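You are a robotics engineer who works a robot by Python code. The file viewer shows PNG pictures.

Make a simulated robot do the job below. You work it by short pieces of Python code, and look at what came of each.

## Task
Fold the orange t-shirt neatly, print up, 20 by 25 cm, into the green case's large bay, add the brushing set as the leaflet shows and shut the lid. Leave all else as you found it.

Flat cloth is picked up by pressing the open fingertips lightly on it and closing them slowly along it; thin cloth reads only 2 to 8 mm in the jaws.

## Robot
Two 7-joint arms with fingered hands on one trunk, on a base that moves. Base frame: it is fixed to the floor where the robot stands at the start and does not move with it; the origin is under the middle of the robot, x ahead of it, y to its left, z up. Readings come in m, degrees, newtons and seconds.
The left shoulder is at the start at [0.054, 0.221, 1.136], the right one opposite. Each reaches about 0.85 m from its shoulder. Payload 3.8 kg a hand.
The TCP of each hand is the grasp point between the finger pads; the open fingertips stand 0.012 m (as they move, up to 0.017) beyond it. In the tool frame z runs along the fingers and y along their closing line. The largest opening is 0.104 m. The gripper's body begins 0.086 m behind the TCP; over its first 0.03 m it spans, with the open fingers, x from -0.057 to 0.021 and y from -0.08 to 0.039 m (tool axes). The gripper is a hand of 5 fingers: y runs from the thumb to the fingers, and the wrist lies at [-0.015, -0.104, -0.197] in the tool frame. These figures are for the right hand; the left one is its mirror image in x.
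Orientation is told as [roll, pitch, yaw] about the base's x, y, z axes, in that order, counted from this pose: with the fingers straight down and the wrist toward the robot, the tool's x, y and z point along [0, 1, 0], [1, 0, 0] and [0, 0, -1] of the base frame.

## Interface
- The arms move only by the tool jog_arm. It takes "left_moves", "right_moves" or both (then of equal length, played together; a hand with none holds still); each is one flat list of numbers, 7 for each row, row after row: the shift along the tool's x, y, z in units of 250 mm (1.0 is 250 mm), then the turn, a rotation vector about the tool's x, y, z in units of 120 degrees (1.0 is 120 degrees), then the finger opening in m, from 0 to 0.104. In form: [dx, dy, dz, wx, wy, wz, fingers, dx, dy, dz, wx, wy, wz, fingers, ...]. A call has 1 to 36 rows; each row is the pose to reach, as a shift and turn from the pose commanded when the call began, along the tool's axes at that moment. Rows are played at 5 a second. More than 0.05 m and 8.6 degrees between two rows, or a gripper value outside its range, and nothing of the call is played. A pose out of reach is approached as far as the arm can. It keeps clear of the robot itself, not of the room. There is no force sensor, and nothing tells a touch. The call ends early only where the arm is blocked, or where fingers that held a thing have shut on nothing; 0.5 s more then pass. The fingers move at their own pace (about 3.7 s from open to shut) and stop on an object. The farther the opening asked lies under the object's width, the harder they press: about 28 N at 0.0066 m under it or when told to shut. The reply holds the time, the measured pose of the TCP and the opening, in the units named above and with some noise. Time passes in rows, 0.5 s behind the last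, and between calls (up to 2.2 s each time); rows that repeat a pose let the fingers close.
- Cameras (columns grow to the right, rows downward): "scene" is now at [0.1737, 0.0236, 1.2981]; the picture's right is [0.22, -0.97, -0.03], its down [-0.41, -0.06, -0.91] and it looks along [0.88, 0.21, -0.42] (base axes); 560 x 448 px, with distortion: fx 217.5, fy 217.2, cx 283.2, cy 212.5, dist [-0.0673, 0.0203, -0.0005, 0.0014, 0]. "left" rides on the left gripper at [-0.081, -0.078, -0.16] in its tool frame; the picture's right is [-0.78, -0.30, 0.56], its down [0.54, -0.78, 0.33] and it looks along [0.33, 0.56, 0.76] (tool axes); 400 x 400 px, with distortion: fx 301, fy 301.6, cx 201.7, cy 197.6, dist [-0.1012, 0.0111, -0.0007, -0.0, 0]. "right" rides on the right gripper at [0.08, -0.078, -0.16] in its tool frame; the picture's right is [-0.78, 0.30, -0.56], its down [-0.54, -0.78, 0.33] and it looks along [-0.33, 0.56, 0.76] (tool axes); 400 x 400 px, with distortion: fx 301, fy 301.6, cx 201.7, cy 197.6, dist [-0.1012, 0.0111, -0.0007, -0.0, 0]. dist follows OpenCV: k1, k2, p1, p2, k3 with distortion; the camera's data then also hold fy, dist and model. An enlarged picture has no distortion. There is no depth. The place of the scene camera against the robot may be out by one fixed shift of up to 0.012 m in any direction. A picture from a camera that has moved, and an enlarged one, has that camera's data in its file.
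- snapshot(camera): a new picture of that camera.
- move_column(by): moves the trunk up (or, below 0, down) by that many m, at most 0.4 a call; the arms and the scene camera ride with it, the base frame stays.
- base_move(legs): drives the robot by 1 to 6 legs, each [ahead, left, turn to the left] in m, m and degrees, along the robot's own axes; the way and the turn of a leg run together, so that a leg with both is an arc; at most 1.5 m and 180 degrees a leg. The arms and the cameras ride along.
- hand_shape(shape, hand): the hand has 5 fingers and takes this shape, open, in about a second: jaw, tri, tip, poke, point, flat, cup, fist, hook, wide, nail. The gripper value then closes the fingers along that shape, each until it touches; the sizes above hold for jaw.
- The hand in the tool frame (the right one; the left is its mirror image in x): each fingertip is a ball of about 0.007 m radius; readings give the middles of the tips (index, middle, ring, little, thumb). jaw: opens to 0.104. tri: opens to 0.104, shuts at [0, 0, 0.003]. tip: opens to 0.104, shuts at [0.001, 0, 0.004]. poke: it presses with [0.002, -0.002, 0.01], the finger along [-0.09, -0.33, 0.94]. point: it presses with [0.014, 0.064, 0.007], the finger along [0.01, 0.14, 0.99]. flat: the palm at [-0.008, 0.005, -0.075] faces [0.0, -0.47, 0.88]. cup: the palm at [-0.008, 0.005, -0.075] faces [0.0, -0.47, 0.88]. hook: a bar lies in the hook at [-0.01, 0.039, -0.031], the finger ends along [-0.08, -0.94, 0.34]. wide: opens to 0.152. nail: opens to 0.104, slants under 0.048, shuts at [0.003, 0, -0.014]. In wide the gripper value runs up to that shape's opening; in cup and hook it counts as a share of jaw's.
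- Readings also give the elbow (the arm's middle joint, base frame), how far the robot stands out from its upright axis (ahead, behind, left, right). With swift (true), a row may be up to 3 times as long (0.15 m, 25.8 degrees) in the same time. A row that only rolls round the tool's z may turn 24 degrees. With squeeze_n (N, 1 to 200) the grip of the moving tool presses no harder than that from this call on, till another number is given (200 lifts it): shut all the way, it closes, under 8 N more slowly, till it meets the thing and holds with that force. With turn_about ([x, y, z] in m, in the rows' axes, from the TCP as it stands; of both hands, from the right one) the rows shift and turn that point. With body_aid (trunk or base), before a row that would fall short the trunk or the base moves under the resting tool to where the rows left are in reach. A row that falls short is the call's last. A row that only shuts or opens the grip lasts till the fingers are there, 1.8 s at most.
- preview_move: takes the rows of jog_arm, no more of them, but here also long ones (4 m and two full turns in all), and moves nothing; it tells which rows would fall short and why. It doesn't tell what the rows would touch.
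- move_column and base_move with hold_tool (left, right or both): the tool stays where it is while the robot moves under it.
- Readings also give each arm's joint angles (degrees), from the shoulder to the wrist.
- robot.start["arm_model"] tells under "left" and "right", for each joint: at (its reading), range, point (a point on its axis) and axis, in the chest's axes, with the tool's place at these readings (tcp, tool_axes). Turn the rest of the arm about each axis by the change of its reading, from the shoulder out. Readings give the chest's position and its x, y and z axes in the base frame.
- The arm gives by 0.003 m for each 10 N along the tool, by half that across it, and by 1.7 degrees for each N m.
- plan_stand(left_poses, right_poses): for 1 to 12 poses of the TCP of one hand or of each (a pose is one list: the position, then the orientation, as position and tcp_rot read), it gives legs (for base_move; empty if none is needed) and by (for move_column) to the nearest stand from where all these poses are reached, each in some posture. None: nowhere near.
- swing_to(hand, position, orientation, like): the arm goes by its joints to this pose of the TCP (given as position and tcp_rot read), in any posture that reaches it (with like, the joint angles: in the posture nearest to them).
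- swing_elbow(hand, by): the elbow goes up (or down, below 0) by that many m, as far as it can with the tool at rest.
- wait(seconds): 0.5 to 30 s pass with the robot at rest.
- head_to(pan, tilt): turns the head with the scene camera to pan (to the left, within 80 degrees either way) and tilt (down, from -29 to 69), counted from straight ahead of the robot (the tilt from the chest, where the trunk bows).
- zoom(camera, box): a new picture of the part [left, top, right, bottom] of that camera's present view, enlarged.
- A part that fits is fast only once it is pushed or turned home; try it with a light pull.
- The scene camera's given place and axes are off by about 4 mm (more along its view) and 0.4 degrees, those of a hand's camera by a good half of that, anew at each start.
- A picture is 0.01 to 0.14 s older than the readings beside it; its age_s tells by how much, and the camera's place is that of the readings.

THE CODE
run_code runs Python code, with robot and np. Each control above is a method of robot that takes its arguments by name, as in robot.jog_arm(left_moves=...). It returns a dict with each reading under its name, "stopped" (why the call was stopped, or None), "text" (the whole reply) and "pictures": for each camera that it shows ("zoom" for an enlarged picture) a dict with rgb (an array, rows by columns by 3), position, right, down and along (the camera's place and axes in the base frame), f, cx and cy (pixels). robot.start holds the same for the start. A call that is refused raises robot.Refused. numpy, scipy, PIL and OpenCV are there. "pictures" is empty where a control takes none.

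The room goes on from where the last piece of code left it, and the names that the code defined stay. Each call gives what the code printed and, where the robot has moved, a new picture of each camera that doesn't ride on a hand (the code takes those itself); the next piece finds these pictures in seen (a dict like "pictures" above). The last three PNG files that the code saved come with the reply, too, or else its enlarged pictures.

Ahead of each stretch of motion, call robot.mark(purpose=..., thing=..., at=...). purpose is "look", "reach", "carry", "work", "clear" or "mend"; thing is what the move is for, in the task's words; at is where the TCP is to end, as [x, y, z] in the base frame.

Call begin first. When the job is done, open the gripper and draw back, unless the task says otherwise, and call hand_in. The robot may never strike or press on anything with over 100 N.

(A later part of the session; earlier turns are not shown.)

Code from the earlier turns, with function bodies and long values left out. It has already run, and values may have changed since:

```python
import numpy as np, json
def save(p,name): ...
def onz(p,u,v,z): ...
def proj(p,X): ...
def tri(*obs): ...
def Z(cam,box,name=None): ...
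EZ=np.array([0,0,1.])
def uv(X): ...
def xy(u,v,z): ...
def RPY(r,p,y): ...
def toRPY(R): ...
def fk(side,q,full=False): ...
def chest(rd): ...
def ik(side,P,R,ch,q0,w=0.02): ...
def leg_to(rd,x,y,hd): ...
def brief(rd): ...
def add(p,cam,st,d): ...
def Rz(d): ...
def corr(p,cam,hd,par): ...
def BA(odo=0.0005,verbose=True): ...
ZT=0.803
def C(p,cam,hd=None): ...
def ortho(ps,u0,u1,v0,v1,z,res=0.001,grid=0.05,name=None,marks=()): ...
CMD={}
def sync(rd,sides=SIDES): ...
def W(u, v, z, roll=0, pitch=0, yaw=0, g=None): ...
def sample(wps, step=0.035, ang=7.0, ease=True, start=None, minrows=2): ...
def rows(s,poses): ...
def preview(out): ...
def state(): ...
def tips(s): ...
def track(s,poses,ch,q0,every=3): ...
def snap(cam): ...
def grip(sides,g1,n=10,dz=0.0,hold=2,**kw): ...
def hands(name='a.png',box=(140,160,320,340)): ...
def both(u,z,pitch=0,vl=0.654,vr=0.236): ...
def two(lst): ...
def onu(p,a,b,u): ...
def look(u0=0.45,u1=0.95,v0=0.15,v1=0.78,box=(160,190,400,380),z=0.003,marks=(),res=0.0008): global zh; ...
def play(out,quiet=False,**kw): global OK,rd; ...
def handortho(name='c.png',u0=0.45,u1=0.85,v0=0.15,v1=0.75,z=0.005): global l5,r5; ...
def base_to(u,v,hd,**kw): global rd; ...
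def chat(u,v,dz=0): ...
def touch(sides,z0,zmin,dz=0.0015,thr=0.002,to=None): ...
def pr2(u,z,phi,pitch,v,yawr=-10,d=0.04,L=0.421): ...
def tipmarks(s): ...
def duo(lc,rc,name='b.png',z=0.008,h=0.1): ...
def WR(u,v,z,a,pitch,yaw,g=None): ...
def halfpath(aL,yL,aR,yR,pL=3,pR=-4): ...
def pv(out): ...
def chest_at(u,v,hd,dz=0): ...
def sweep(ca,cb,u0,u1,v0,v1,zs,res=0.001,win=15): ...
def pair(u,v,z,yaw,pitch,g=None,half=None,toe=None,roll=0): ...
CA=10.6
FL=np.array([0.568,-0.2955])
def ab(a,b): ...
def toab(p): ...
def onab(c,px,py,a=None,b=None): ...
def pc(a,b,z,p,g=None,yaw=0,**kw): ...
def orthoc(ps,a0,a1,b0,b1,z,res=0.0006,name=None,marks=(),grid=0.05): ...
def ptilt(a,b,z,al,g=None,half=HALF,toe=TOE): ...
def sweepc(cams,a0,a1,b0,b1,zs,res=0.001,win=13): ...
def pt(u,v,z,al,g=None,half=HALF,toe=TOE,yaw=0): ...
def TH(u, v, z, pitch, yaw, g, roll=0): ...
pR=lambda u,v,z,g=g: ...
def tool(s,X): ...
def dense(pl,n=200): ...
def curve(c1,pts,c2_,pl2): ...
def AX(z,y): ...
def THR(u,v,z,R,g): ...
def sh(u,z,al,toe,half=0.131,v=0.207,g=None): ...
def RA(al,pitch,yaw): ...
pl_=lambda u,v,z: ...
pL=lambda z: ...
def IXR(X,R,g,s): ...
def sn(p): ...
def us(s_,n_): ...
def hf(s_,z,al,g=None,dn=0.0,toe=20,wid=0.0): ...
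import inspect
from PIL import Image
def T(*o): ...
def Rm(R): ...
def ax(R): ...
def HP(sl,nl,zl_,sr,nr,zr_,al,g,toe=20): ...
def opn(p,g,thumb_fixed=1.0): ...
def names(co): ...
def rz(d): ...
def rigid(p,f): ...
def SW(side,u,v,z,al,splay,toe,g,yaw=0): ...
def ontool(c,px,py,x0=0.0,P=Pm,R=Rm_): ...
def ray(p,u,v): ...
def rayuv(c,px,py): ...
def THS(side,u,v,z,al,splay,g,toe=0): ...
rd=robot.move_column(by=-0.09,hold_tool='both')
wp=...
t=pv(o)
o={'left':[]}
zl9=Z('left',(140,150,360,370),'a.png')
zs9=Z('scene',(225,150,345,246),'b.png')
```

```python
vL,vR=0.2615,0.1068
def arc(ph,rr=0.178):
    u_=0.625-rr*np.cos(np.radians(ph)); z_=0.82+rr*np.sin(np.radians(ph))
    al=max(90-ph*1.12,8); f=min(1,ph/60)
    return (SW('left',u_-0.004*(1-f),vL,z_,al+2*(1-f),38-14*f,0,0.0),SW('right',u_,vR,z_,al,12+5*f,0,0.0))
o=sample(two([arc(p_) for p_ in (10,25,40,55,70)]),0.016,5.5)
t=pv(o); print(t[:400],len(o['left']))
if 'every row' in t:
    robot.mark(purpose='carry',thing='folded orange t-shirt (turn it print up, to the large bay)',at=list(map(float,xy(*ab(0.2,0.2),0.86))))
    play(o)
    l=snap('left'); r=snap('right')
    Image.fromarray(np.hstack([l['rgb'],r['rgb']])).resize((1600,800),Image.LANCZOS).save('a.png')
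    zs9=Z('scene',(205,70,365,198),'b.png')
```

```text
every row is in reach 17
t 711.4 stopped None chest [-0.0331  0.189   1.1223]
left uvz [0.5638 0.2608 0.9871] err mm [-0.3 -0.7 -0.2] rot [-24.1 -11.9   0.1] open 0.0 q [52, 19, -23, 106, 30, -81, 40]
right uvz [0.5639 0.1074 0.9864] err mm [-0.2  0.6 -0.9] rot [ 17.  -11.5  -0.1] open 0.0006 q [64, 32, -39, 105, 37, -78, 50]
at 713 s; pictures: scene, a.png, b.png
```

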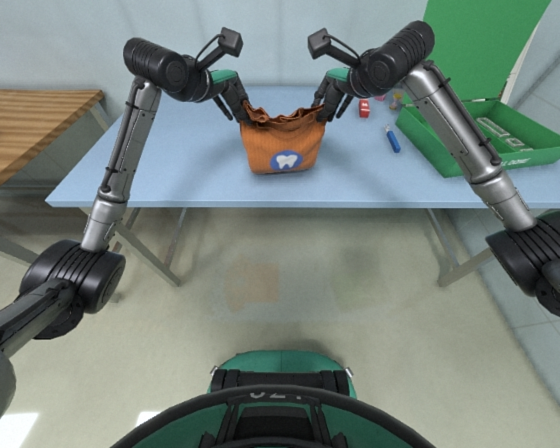

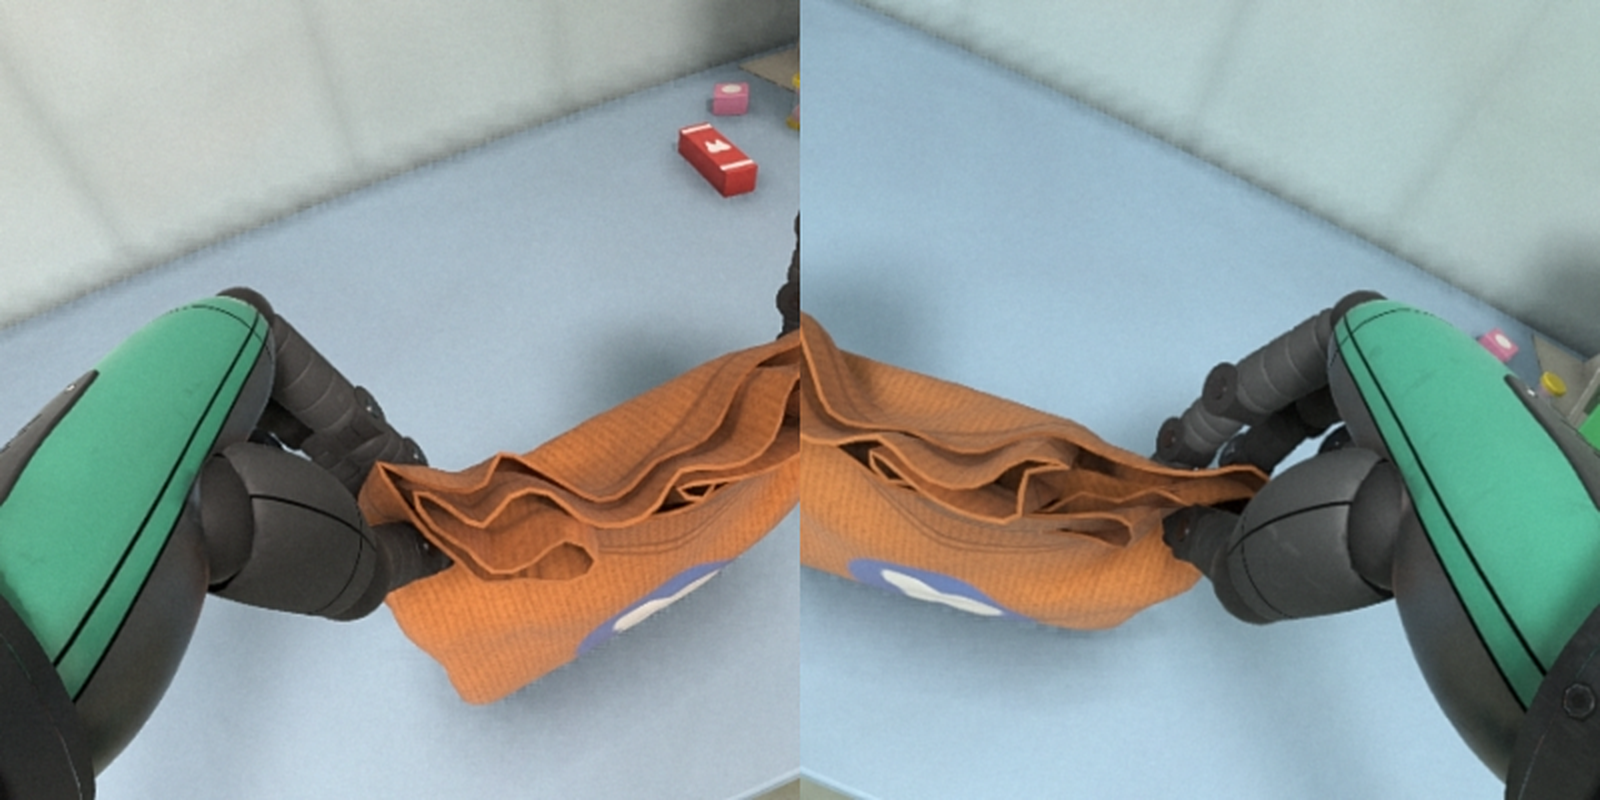

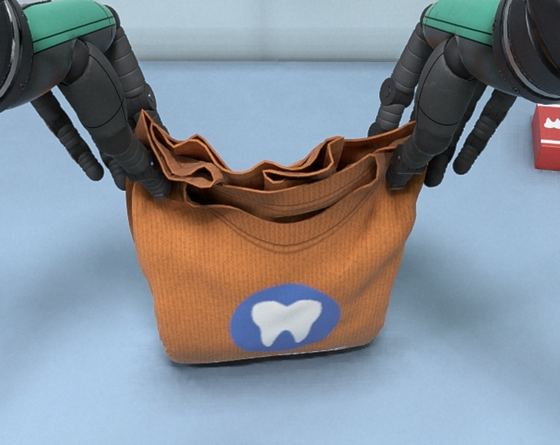

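```python
Z('scene',(228,92,278,132),'a.png'); Z('scene',(292,92,342,132),'b.png'); Z('scene',(245,140,325,190),'c.png');
```

```text
at 713 s; pictures: a.png, b.png, c.png
```

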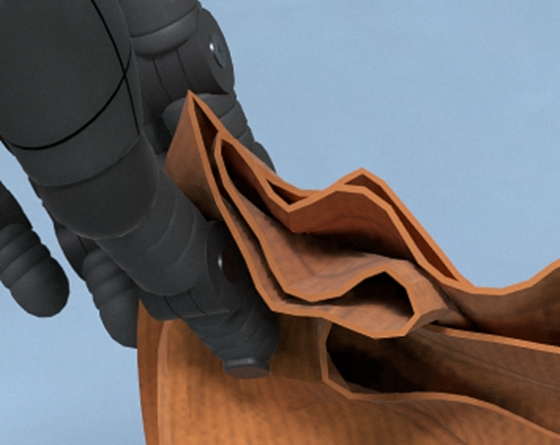

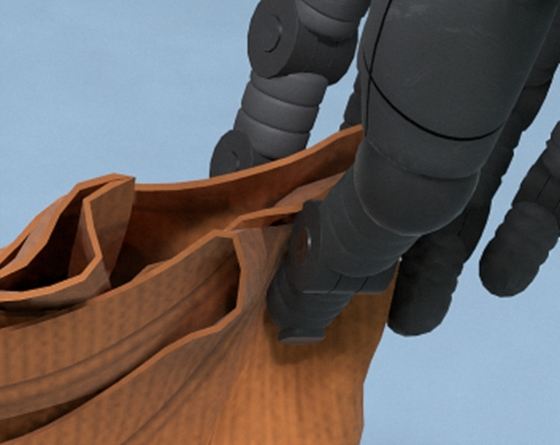

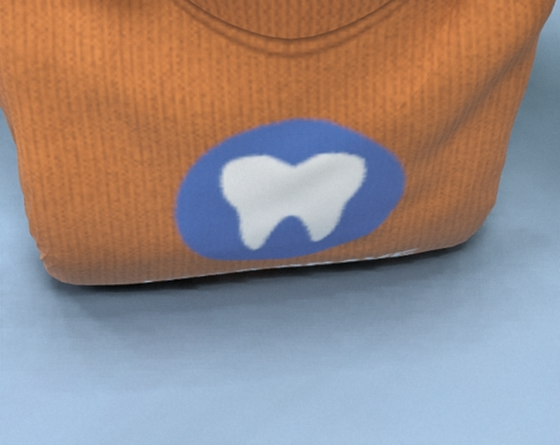

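```python
o=sample(two([(SW('left',0.555,vL,1.015,6,22,0,0.0),SW('right',0.555,vR,1.015,6,15,0,0.0))]),0.012,5)
t=pv(o); print(t[:300])
play(o,True)
rd=robot.move_column(by=0.09); print(rd['stopped'])
sync(rd); CMD['left'][2]=0.0; CMD['right'][2]=0.0
state()
print({k_:v_ for k_,v_ in rd.items() if 'elbow' in k_ or 'out' in k_ or 'stand' in k_})
print(np.round(uv(np.array(rd['right_elbow'])),3),np.round(uv(np.array(rd['left_elbow'])),3))
zs9=Z('scene',(200,50,370,186),'b.png'); cs9=C(zs9,'scene')
```

```text
every row is in reach
None
t 716.1 stopped None chest [-0.0614  0.1887  1.2153]
left uvz [0.5556 0.2614 1.1029] err mm [0. 0. 0.] rot [-22.2  -6.3   0.2] open 0.0 q [54, 13, -21, 96, 30, -88, 36]
right uvz [0.5554 0.1071 1.1025] err mm [0. 0. 0.] rot [15.2 -5.9  0. ] open 0.0006 q [60, 19, -30, 95, 33, -89, 40]
{'left_elbow': [0.0489, 0.5101, 1.049], 'right_elbow': [0.249, -0.0341, 1.075], 'stands out': [0.66, 0.37, 0.36, 0.38]}
[ 0.224 -0.114  1.075] [0.215 0.465 1.049]
at 717 s; pictures: scene, b.png
```

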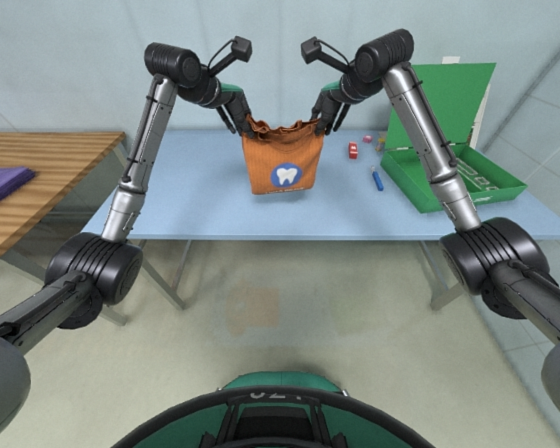

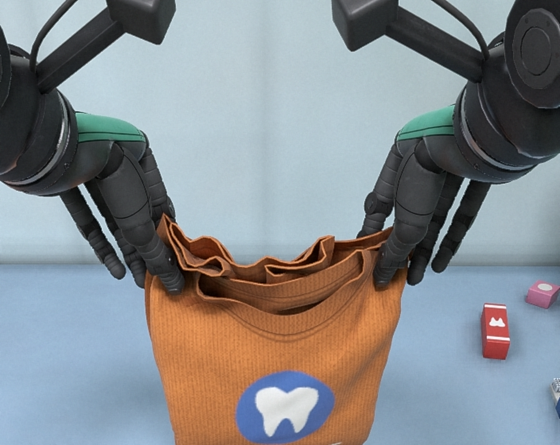

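```python
zs9=Z('scene',(225,110,345,206),'b.png'); cs9=C(zs9,'scene')
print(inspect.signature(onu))
for px,py in ((135,392),(405,362)):
    A_,D_=rayuv(cs9,px,py); print([np.round(A_+D_*(u_-A_[0])/D_[0],3).tolist() for u_ in (0.535,0.555,0.575)])
```

```text
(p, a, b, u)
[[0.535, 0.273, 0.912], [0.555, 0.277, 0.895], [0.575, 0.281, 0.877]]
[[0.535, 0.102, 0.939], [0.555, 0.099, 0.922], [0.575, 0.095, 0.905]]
at 718 s; pictures: b.png
```

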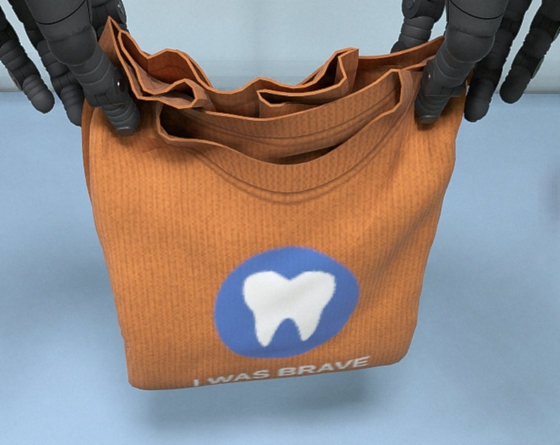

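```python
o=sample(two([(SW('left',0.535,vL-0.002,1.122,5,22,0,0.0),SW('right',0.535,vR,1.098,5,15,0,0.0))]),0.012,5)
t=pv(o); print(t[:300])
play(o,True)
base_to(0.153,-0.464,29.9)
CMD['left'][2]=0.0; CMD['right'][2]=0.0
state()
print(np.round(uv(np.array(rd['right_elbow'])),3),rd['stands out'])
print([np.round(toab(uv(CMD[s_][0])),3) for s_ in CMD])
zs9=Z('scene',(150,70,420,286),'b.png'); cs9=C(zs9,'scene')
```

```text
every row is in reach
base [ 0.1493 -0.4492] 29.1 stopped None
t 723.3 stopped None chest [ 0.1432 -0.4486  1.2151]
left uvz [ 0.7187 -0.2772  1.1236] err mm [0. 0. 0.] rot [-22.   -4.8   9.6] open 0.0 q [56, 13, -20, 99, 31, -94, 38]
right uvz [ 0.7444 -0.4282  1.0998] err mm [0. 0. 0.] rot [14.9 -5.1  9.8] open 0.0006 q [58, 20, -30, 100, 33, -92, 41]
[ 0.471 -0.707  1.067] [0.64, 0.37, 0.36, 0.38]
[array([0.151, 0.01 , 1.124]), array([0.149, 0.163, 1.1  ])]
at 724 s; pictures: scene, b.png
```

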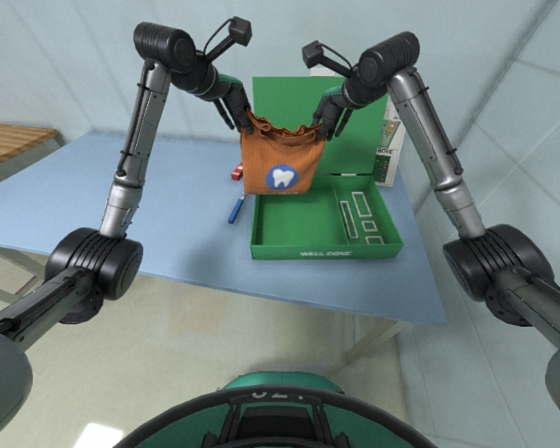

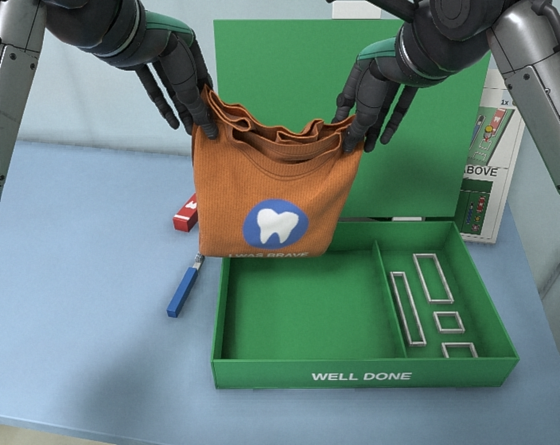

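```python
zs9=Z('scene',(240,160,410,296),'b.png'); cs9=C(zs9,'scene')
print(FL,CA)
```

```text
[ 0.568  -0.2955] 10.6
at 724 s; pictures: b.png
```

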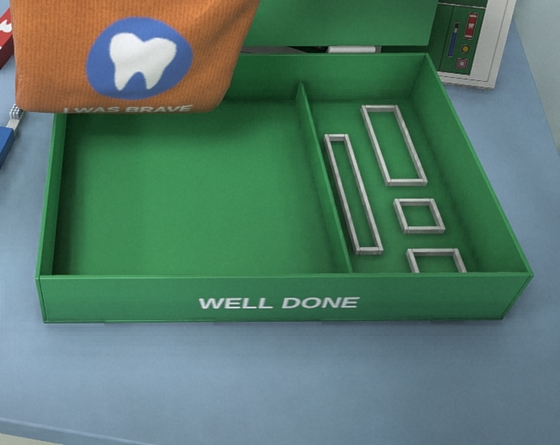

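```python
P_={}
for nm,(px,py,z_) in dict(FLt=(35.5,277,0.871),FRt=(533,275,0.871),BRt=(427,53,0.871),FLb=(44,322,ZT),FRb=(503,319,ZT),div0=(350,272,0.836),div1=(301,82,0.836)).items():
    p=uv(onz(cs9,px,py,z_)); P_[nm]=p; print(nm,np.round(p,4),np.round(toab(p),4))
d=P_['FRt']-P_['FLt']; print(np.degrees(np.arctan2(d[0],-d[1])),np.hypot(d[0],d[1]))
d=P_['BRt']-P_['FRt']; print(np.degrees(np.arctan2(d[1],d[0])),np.hypot(d[0],d[1]))
```

```text
FLt [ 0.567  -0.2939  0.871 ] [-0.0007 -0.0017  0.871 ]
FRt [ 0.6402 -0.6924  0.871 ] [-0.002   0.4034  0.871 ]
BRt [ 0.9326 -0.6383  0.871 ] [0.2953 0.404  0.871 ]
FLb [ 0.5664 -0.2941  0.803 ] [-0.0013 -0.0016  0.803 ]
FRb [ 0.6409 -0.6939  0.803 ] [-0.0016  0.405   0.803 ]
div0 [ 0.6435 -0.5538  0.836 ] [0.0267 0.2678 0.836 ]
div1 [ 0.9011 -0.5064  0.836 ] [0.2886 0.2686 0.836 ]
10.414400961465102 0.405145854818317
10.49186835119925 0.2973482813352612
at 724 s; pictures: none, as the robot has not moved
```

```python
def CP(side,a,b,z,al,splay,g,toe=0):
    u_,v_=ab(a,b)
    return SW(side,u_,v_,z,al,splay,toe,g,yaw=CA)
bL,bR=0.068,0.2205
def lay(f,a0=0.014,p_=1.35):
    out=[]
    for side,L_,b_,sp in (('left',0.204,bL,20),('right',0.180,bR,14)):
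        zend={'left':0.882,'right':0.866}[side]; z0=0.806
        z_=z0+L_-(z0+L_-zend)*f
        dz=max(z_-z0-0.008*min(1,f*3),0)
        da=max(L_**p_-dz**p_,0)**(1/p_)
        out.append(CP(side,a0+max(da,0.008),b_,z_,3-28*min(1,f*1.1),sp,0.0))
    return tuple(out)
pre=[(CP('left',0.075,bL-0.005,1.11,5,21,0.0),CP('right',0.075,bR-0.005,1.086,5,15,0.0)),
     (CP('left',0.05,bL,1.06,4,20,0.0),CP('right',0.05,bR,1.036,4,14,0.0)),
     (CP('left',0.026,bL,1.016,3,20,0.0),CP('right',0.026,bR,0.992,3,14,0.0))]
lays=[lay(f) for f in (0.12,0.3,0.5,0.75,1.0)]
for a_,b_ in lays: print(np.round(toab(uv(a_[0])),3),np.round(toab(uv(b_[0])),3))
o=sample(two(pre+lays),0.02,5)
t=pv(o); print(t[:500],len(o['left']))
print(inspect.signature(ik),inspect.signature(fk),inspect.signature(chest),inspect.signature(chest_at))
```

```text
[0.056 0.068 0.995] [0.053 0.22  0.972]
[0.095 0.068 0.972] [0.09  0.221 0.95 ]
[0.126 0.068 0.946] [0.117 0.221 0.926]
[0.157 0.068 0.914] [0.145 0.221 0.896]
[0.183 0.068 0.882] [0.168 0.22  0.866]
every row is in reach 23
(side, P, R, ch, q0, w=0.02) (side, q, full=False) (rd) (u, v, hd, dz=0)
at 724 s; pictures: scene
```

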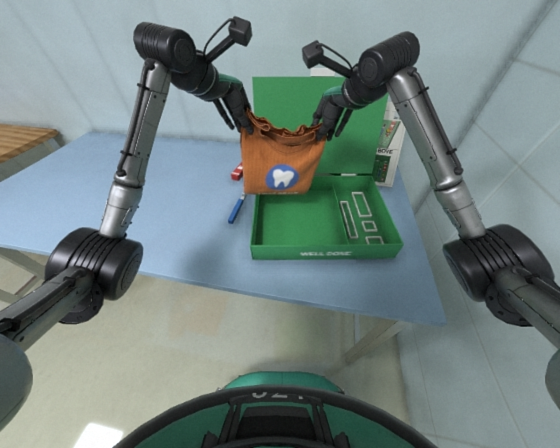

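```python
o=sample(two(pre),0.02,5)
robot.mark(purpose='carry',thing='folded orange t-shirt (into the large bay)',at=list(map(float,lays[-1][1][0])))
play(o)
print(np.round(uv(np.array(rd['right_elbow'])),3),rd['stands out'])
zs9=Z('scene',(230,130,410,274),'b.png'); cs9=C(zs9,'scene')
l=snap('left'); r=snap('right')
Image.fromarray(np.hstack([l['rgb'],r['rgb']])).resize((1400,700),Image.LANCZOS).save('a.png')
```

```text
t 726.9 stopped None chest [ 0.1432 -0.4508  1.2153]
left uvz [ 0.6061 -0.3597  1.0158] err mm [-0.  -2.2 -0.2] rot [-19.9  -3.2  10.6] open 0.0 q [36, 19, -35, 124, 20, -94, 55]
right uvz [ 0.6341 -0.5089  0.9922] err mm [ 0.  -1.4  0.2] rot [14.1 -3.1 10.6] open 0.0006 q [25, 37, -20, 129, 34, -87, 44]
[ 0.358 -0.809  0.999] [0.51, 0.37, 0.36, 0.46]
at 727 s; pictures: scene, b.png, a.png
```

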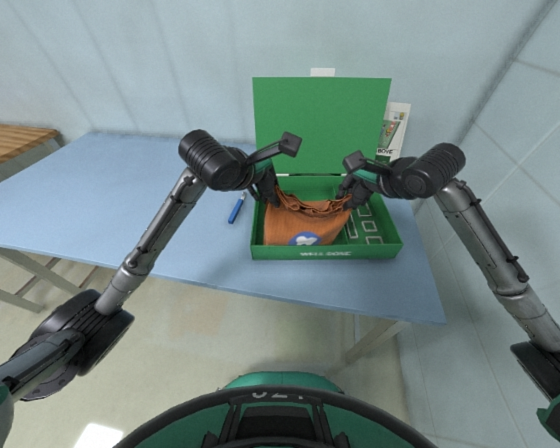

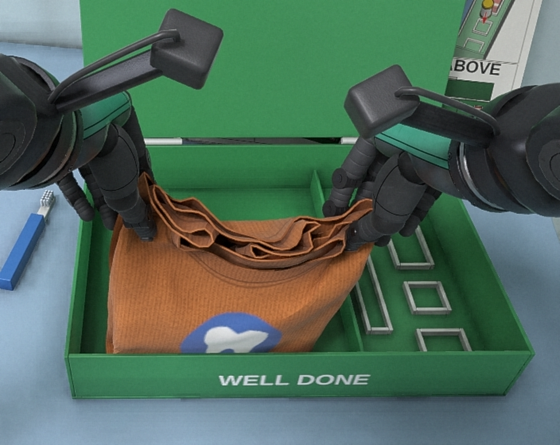

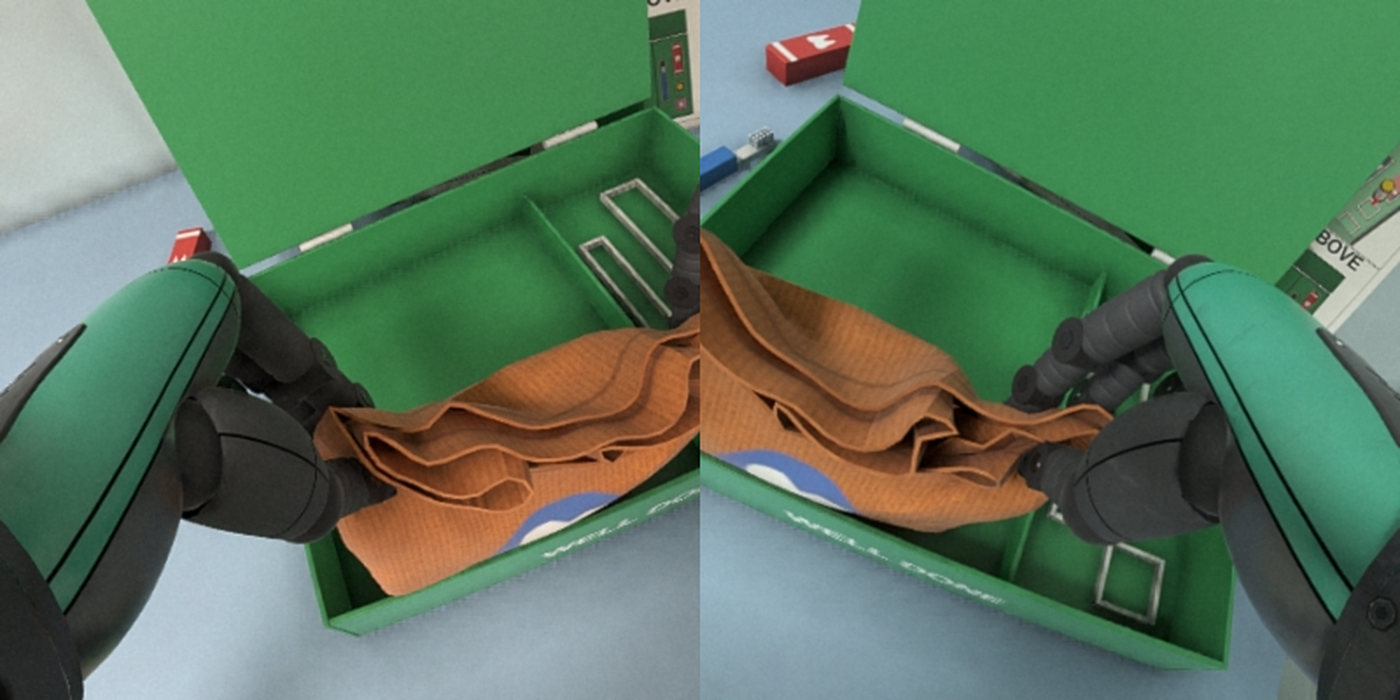

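```python
o=sample(two(lays),0.014,4)
t=pv(o); print(t[:300],len(o['left']))
play(o)
print(np.round(uv(np.array(rd['right_elbow'])),3),rd['stands out'])
zs9=Z('scene',(230,130,410,274),'b.png'); cs9=C(zs9,'scene')
l=snap('left'); r=snap('right')
Image.fromarray(np.hstack([l['rgb'],r['rgb']])).resize((1400,700),Image.LANCZOS).save('a.png')
for s_ in ('left','right'): print([np.round(toab(p),3).tolist() for p in tips(s_)])
```

```text
every row is in reach 17
t 731.2 stopped None chest [ 0.1434 -0.4505  1.2155]
left uvz [ 0.7602 -0.3303  0.8822] err mm [ 0.3 -1.6  0.2] rot [-20.   24.9  10.8] open 0.0 q [63, 2, -38, 45, 42, -77, 35]
right uvz [ 0.7743 -0.4825  0.8658] err mm [ 0.2 -1.3 -0.2] rot [14.3 24.9 10.9] open 0.0006 q [57, 14, -31, 55, 41, -83, 22]
[ 0.468 -0.675  1.057] [0.69, 0.37, 0.36, 0.35]
[[0.186, 0.075, 0.878], [0.182, 0.06, 0.872], [0.179, 0.044, 0.872], [0.183, 0.025, 0.88], [0.168, 0.071, 0.883]]
[[0.173, 0.209, 0.862], [0.174, 0.232, 0.855], [0.168, 0.249, 0.858], [0.173, 0.265, 0.865], [0.165, 0.223, 0.866]]
at 732 s; pictures: scene, b.png, a.png
```

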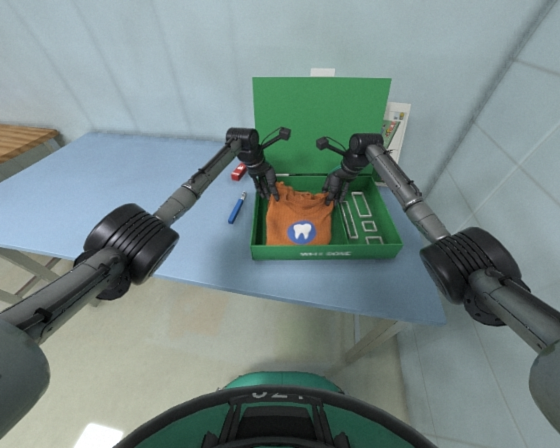

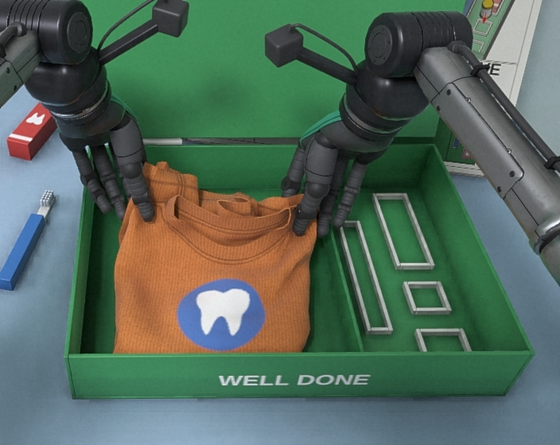

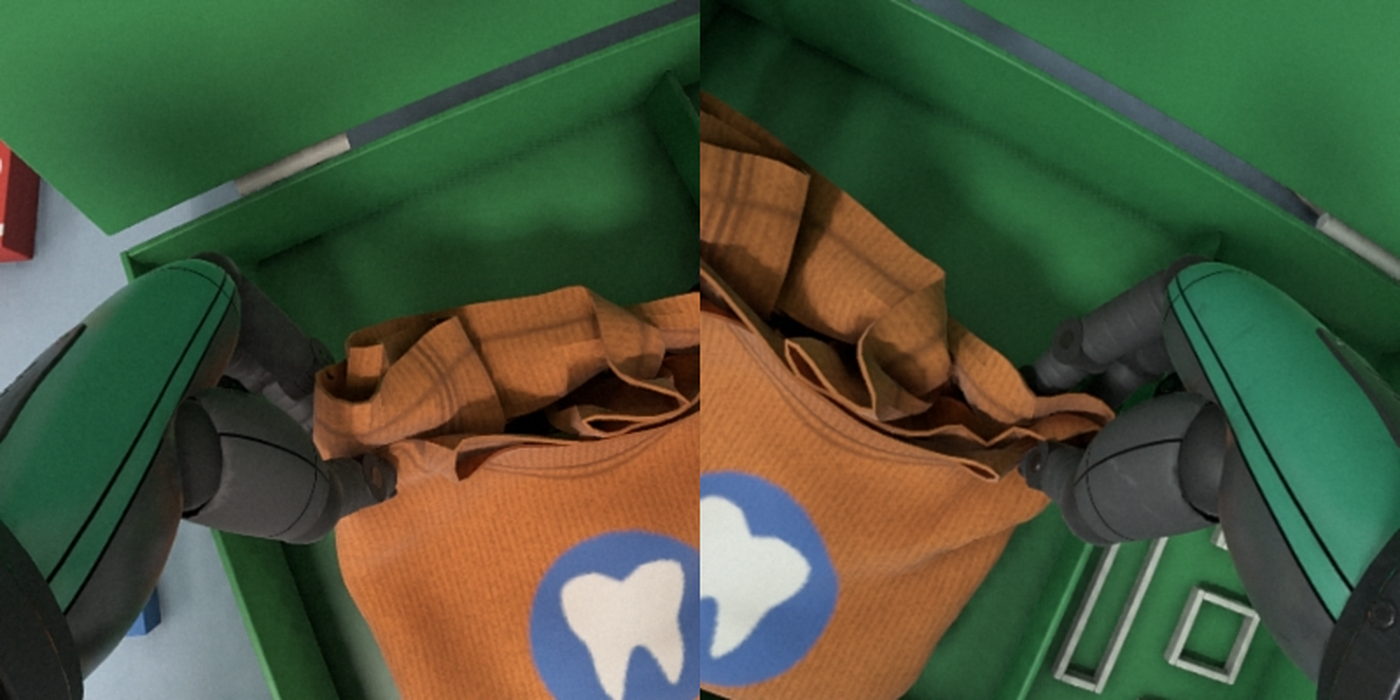

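```python
La=CP('left',0.188,bL,0.880,-31,20,0.0); Ra=CP('right',0.174,bR,0.862,-31,14,0.0)
o=sample(two([(La,Ra)]),0.008,3)
for g_ in (0.008,0.016,0.024,0.032,0.036):
    o['left'].append(opn(La,g_,-1.0)); o['right'].append(opn(Ra,g_,-1.0))
Lb=CP('left',0.200,bL+0.002,0.915,-27,18,0.04); Rb=CP('right',0.190,bR,0.897,-27,14,0.04)
Lc=CP('left',0.205,bL+0.002,0.955,-14,14,0.04); Rc=CP('right',0.200,bR,0.945,-14,12,0.04)
o2=sample(two([(Lb,Rb),(Lc,Rc)]),0.012,4,start={s_:o[s_][-1] for s_ in o})
o={s_:o[s_]+o2[s_] for s_ in o}
t=pv(o); print(t[:400],len(o['left']))
if 'every row' in t:
    robot.mark(purpose='clear',thing='folded orange t-shirt (let go in the large bay)',at=list(map(float,Rc[0])))
    play(o)
    zs9=Z('scene',(230,130,410,274),'b.png'); cs9=C(zs9,'scene')
    l=snap('left'); r=snap('right')
    Image.fromarray(np.hstack([l['rgb'],r['rgb']])).resize((1400,700),Image.LANCZOS).save('a.png')
```

```text
every row is in reach 19
t 736.1 stopped None chest [ 0.1435 -0.4507  1.2149]
left uvz [ 0.7825 -0.3278  0.9544] err mm [ 0.2 -1.2 -0.6] rot [-13.8  14.   10.8] open 0.0401 q [70, 8, -50, 56, 44, -77, 42]
right uvz [ 0.8052 -0.4775  0.9446] err mm [ 0.1 -2.  -0.4] rot [11.9 14.1 10.8] open 0.0391 q [60, 16, -31, 64, 38, -84, 24]
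at 736 s; pictures: scene, b.png, a.png
```

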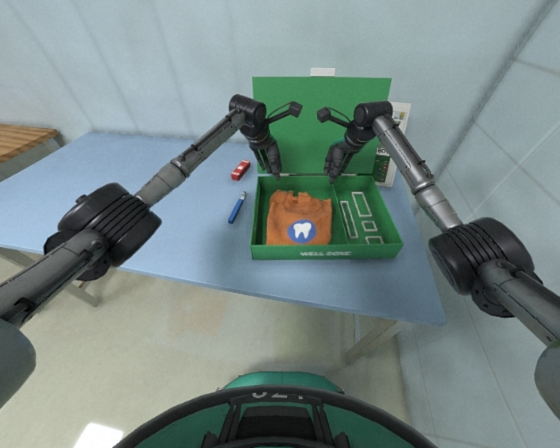

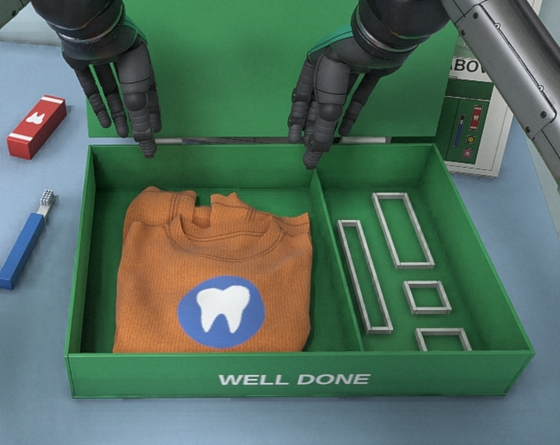

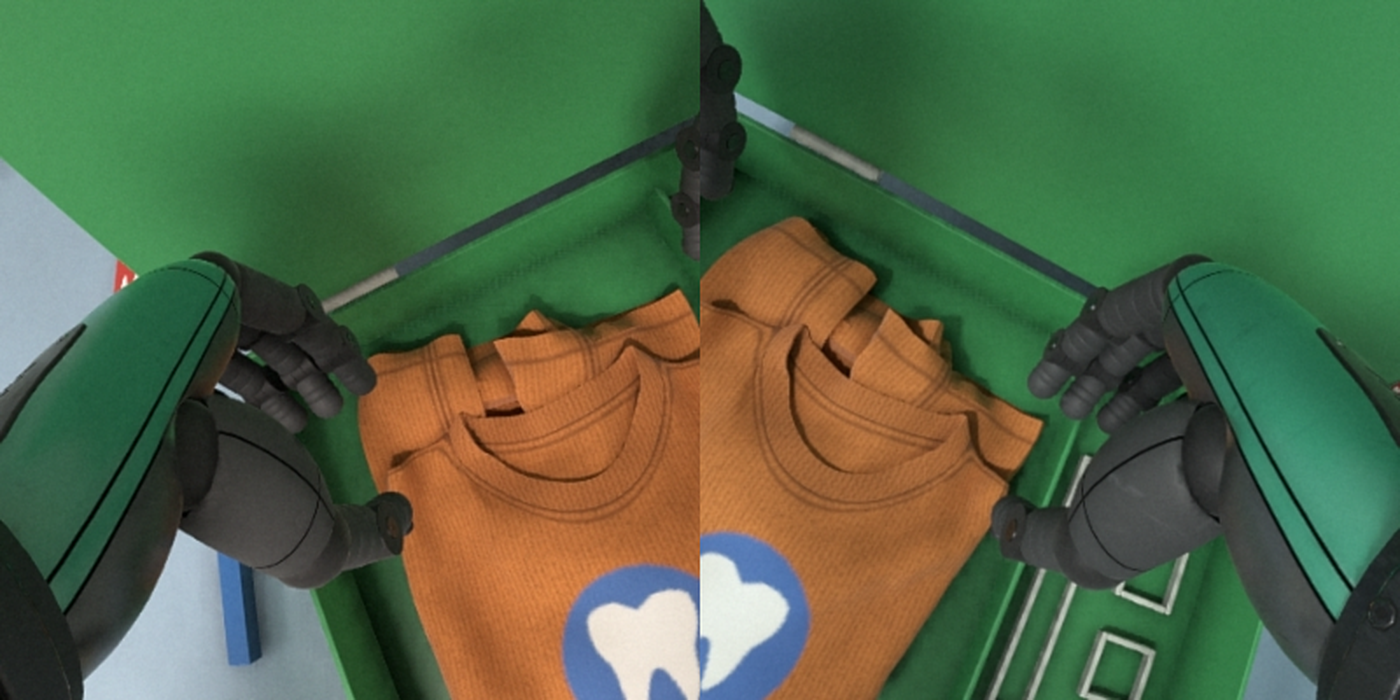

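```python
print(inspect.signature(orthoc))
zs9=Z('scene',(250,170,350,250),'a.png'); cs9=C(zs9,'scene')
cl9=C(l,'left'); cr9=C(r,'right')
orthoc([cs9],-0.02,0.31,-0.02,0.30,0.82,name='b.png')
orthoc([cl9,cr9],-0.02,0.31,-0.02,0.30,0.82,name='c.png')
```

```text
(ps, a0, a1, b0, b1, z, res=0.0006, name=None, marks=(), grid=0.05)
at 736 s; pictures: a.png, b.png, c.png
```

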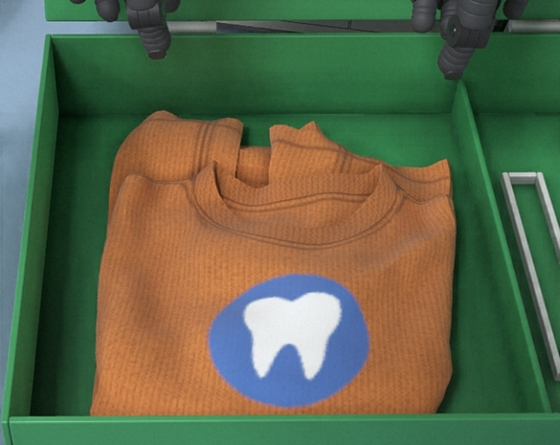

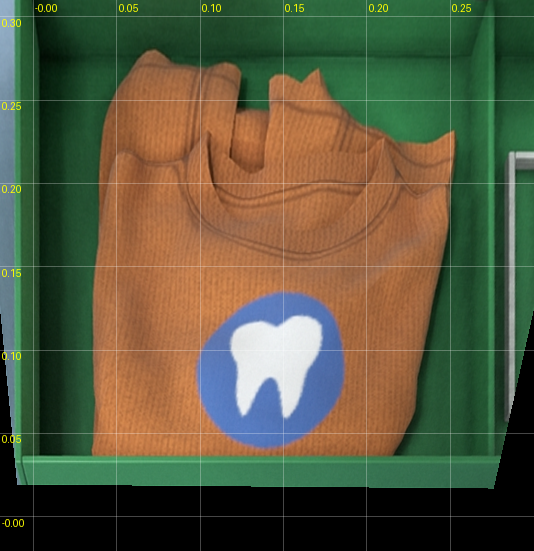

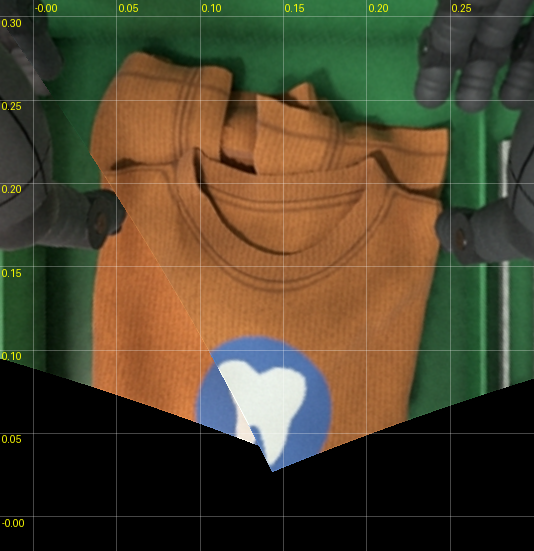

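```python
zl9=Z('left',(195,165,325,295),'a.png'); cl9=C(zl9,'left')
zr9=Z('right',(85,180,215,310),'b.png'); cr9=C(zr9,'right')
zs9=Z('scene',(263,180,338,240),'c.png'); cs9=C(zs9,'scene')
zl10=Z('left',(280,150,400,270)); cl10=C(zl10,'left')
zr10=Z('right',(0,115,130,245)); cr10=C(zr10,'right')
```

```text
at 736 s; pictures: a.png, b.png, c.png
```

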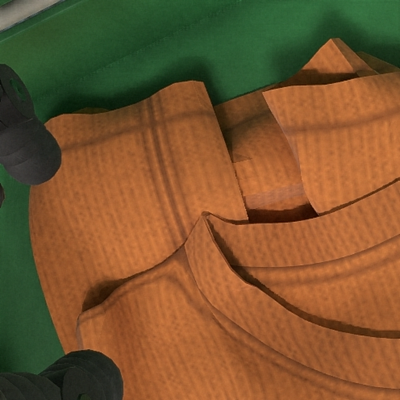

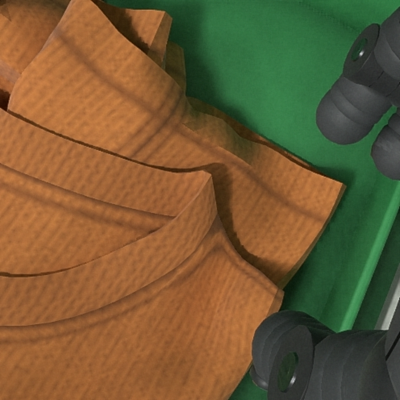

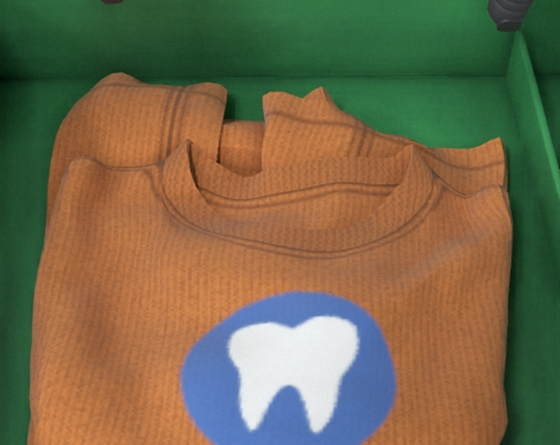

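```python
for nm,o_ in dict(ntL=((cl9,205,213),(cs9,188,139)),colL=((cl9,186,245),(cs9,160,166)),shL=((cl9,78,318),(cs9,72,158)),hemL=((cl9,203,81),(cs9,226,86)),hemLc=((cl9,62,115),(cs9,118,73)),hemM=((cl9,263,92),(cs9,263,94)),hemMb=((cl9,316,213),(cs9,262,170)),
   ntR=((cr9,210,172),(cs9,412,145)),shR=((cr9,283,291),(cs9,502,186)),hemR=((cr9,345,185),(cs9,500,138)),colR=((cr9,222,228),(cs9,436,176)),hemM2=((cr9,166,12),(cs9,322,87))).items():
    X,e=tri(*o_); p=toab(uv(X)); print(nm,np.round(p,4),np.round(e,4))
# tooth features from both hand cameras
Image.fromarray(np.hstack([l['rgb'][260:400,260:400],r['rgb'][260:400,0:140]])).resize((1120,560),Image.LANCZOS).save('a.png')
```

```text
ntL [0.2199 0.1049 0.8307] [0.0008 0.0008]
colL [0.2144 0.093  0.8186] [0.0018 0.0018]
shL [0.2049 0.0515 0.8331] [0.0007 0.0007]
hemL [0.2636 0.1244 0.825 ] [0.0006 0.0006]
hemLc [0.2757 0.0724 0.823 ] [0.0011 0.0011]
hemM [0.2488 0.1407 0.8328] [0.0002 0.0002]
hemMb [0.2059 0.1383 0.8242] [0.0003 0.0003]
ntR [0.2135 0.2048 0.8326] [0.0022 0.0022]
shR [0.1889 0.2436 0.8296] [0.0015 0.0015]
hemR [0.2329 0.2516 0.8182] [0.0014 0.0014]
colR [0.1995 0.2161 0.8259] [0.0011 0.0011]
hemM2 [0.2565 0.1673 0.831 ] [0.0021 0.0021]
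at 736 s; pictures: a.png
```

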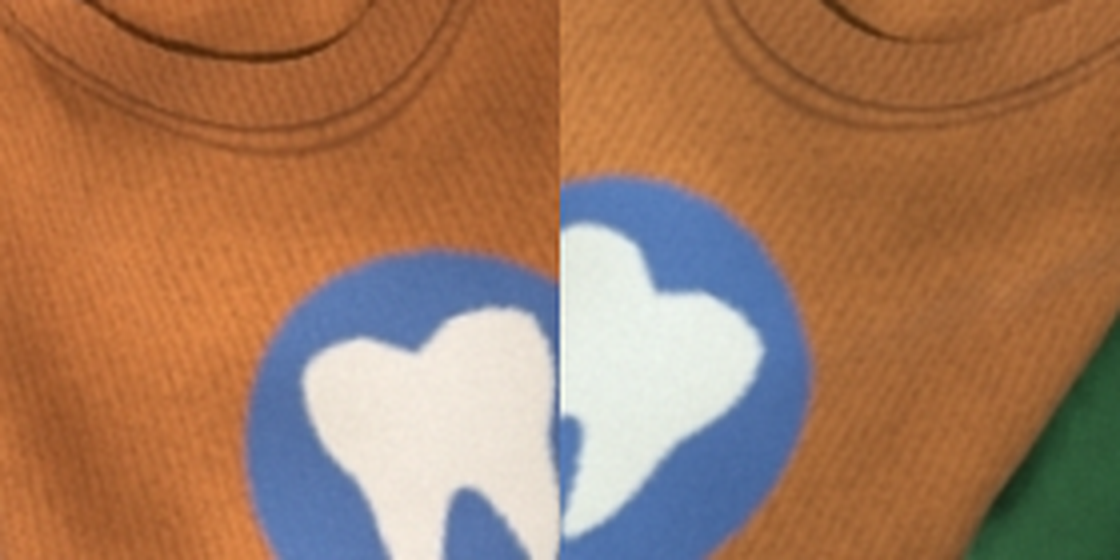

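```python
Lp=CP('left',0.203,0.068,0.830,2,0,0.03,toe=20); Rp=CP('right',0.196,0.227,0.829,2,0,0.03,toe=15)
Lq=CP('left',0.203,0.069,0.895,0,4,0.03,toe=16); Rq=CP('right',0.196,0.226,0.89,0,3,0.03,toe=12)
Lr=CP('left',0.203,0.068,0.85,2,0,0.03,toe=20); Rr_=CP('right',0.196,0.227,0.85,2,0,0.03,toe=15)
o=sample(two([(Lq,Rq),(Lr,Rr_),(Lp,Rp)]),0.018,5)
t=pv(o); print(t[:400],len(o['left']))
if 'every row' in t:
    robot.mark(purpose='reach',thing='shoulders of the orange t-shirt',at=list(map(float,Rp[0])))
    play(o)
    for s_ in ('left','right'): print([np.round(toab(p),3).tolist() for p in tips(s_)])
    hands('a.png',(110,140,330,360))
    zs9=Z('scene',(250,170,350,250),'b.png'); cs9=C(zs9,'scene')
```

```text
every row is in reach 11
t 738.9 stopped None chest [ 0.1431 -0.4504  1.2148]
left uvz [ 0.7804 -0.3264  0.8303] err mm [ 0.3 -1.4  0.3] rot [ 0.8 -2.  -9.5] open 0.03 q [58, 12, -60, 61, 32, -53, 26]
right uvz [ 0.803  -0.4843  0.8301] err mm [ 0.6 -1.8  1.1] rot [-0.4 -1.9 25.4] open 0.0298 q [44, 22, -38, 72, 31, -58, 12]
[[0.223, 0.083, 0.827], [0.228, 0.067, 0.828], [0.235, 0.051, 0.831], [0.241, 0.038, 0.843], [0.182, 0.062, 0.827]]
[[0.217, 0.218, 0.827], [0.221, 0.234, 0.827], [0.226, 0.25, 0.831], [0.231, 0.264, 0.843], [0.175, 0.235, 0.826]]
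at 739 s; pictures: scene, a.png, b.png
```

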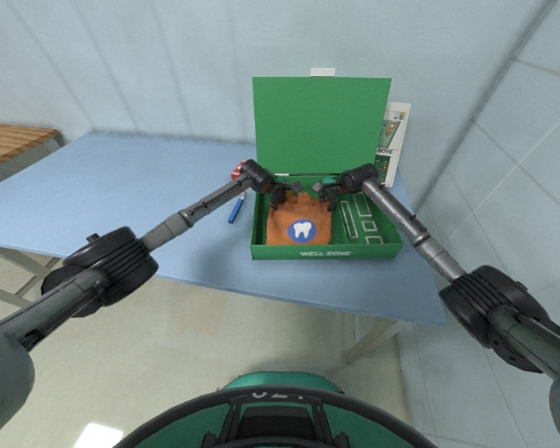

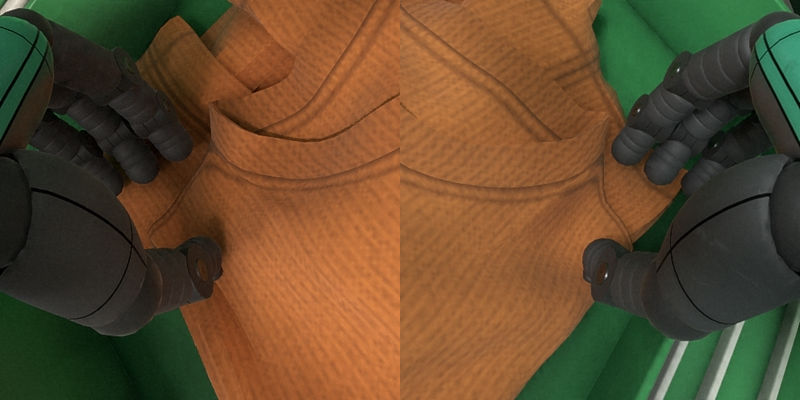

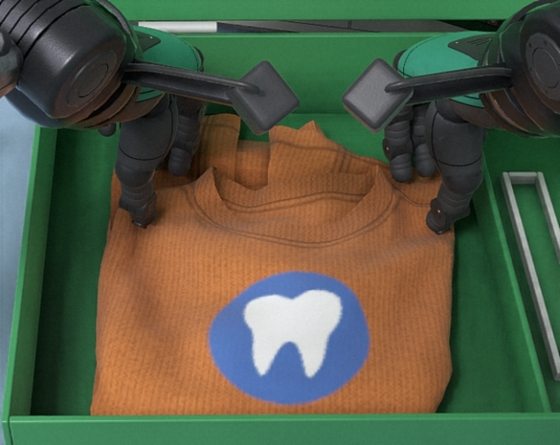

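```python
o={'left':[],'right':[]}
for g_ in np.linspace(0.03,0,8)[1:]:
    for s_,p in (('left',Lp),('right',Rp)):
        o[s_].append([p[0]+p[1][:,1]*(0.03-g_)/2*0.9+EZ*0.001*(1-g_/0.03),p[1],float(g_)])
for s_ in o: o[s_]+=[o[s_][-1]]*2
robot.mark(purpose='work',thing='top half of the orange t-shirt (draw it over the hem)',at=list(map(float,xy(*ab(0.245,0.224),0.835))))
play(o,squeeze_n=14)
hands('a.png',(110,140,330,360))
print([np.round(toab(uv(CMD[s_][0])),3) for s_ in CMD])
```

```text
t 741.2 stopped None chest [ 0.1434 -0.4503  1.2148]
left uvz [ 0.7941 -0.3287  0.8319] err mm [ 0.7 -1.5  0.5] rot [ 0.7 -2.  -9.5] open 0.0 q [60, 9, -59, 55, 33, -52, 24]
right uvz [ 0.8148 -0.4781  0.8303] err mm [ 0.2 -1.3 -0.2] rot [-0.5 -1.9 25.4] open 0.0076 q [47, 20, -38, 68, 31, -56, 10]
[array([0.216, 0.073, 0.831]), array([0.209, 0.224, 0.83 ])]
at 742 s; pictures: scene, a.png
```

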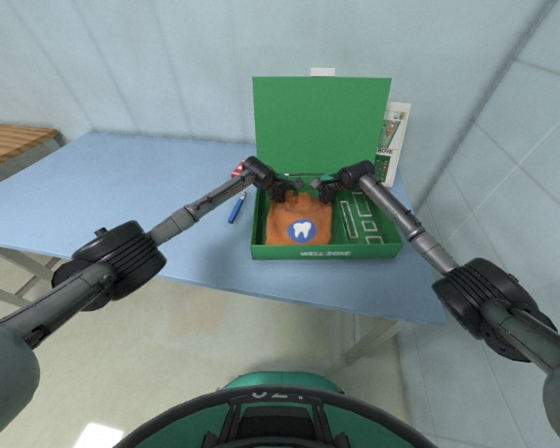

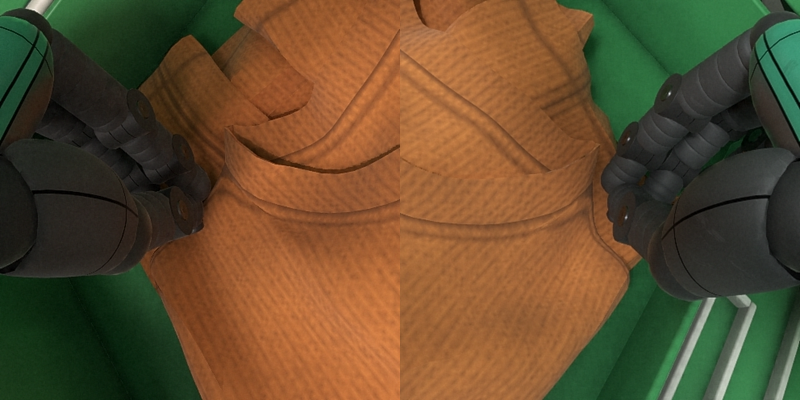

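```python
zl9=Z('left',(160,200,290,330),'a.png'); cl9=C(zl9,'left')
zr9=Z('right',(140,180,270,310),'b.png'); cr9=C(zr9,'right')
zs9=Z('scene',(263,180,338,240),'c.png'); cs9=C(zs9,'scene')
for s_ in ('left','right'): print([np.round(toab(p),4).tolist() for p in tips(s_)])
```

```text
[[0.2174, 0.0816, 0.8279], [0.2207, 0.0645, 0.8271], [0.2241, 0.0478, 0.8331], [0.2316, 0.0349, 0.8444], [0.211, 0.0716, 0.8278]]
[[0.2154, 0.2172, 0.8279], [0.2209, 0.2326, 0.8277], [0.222, 0.2487, 0.8305], [0.2264, 0.2643, 0.8424], [0.2066, 0.2259, 0.8305]]
at 743 s; pictures: a.png, b.png, c.png
```

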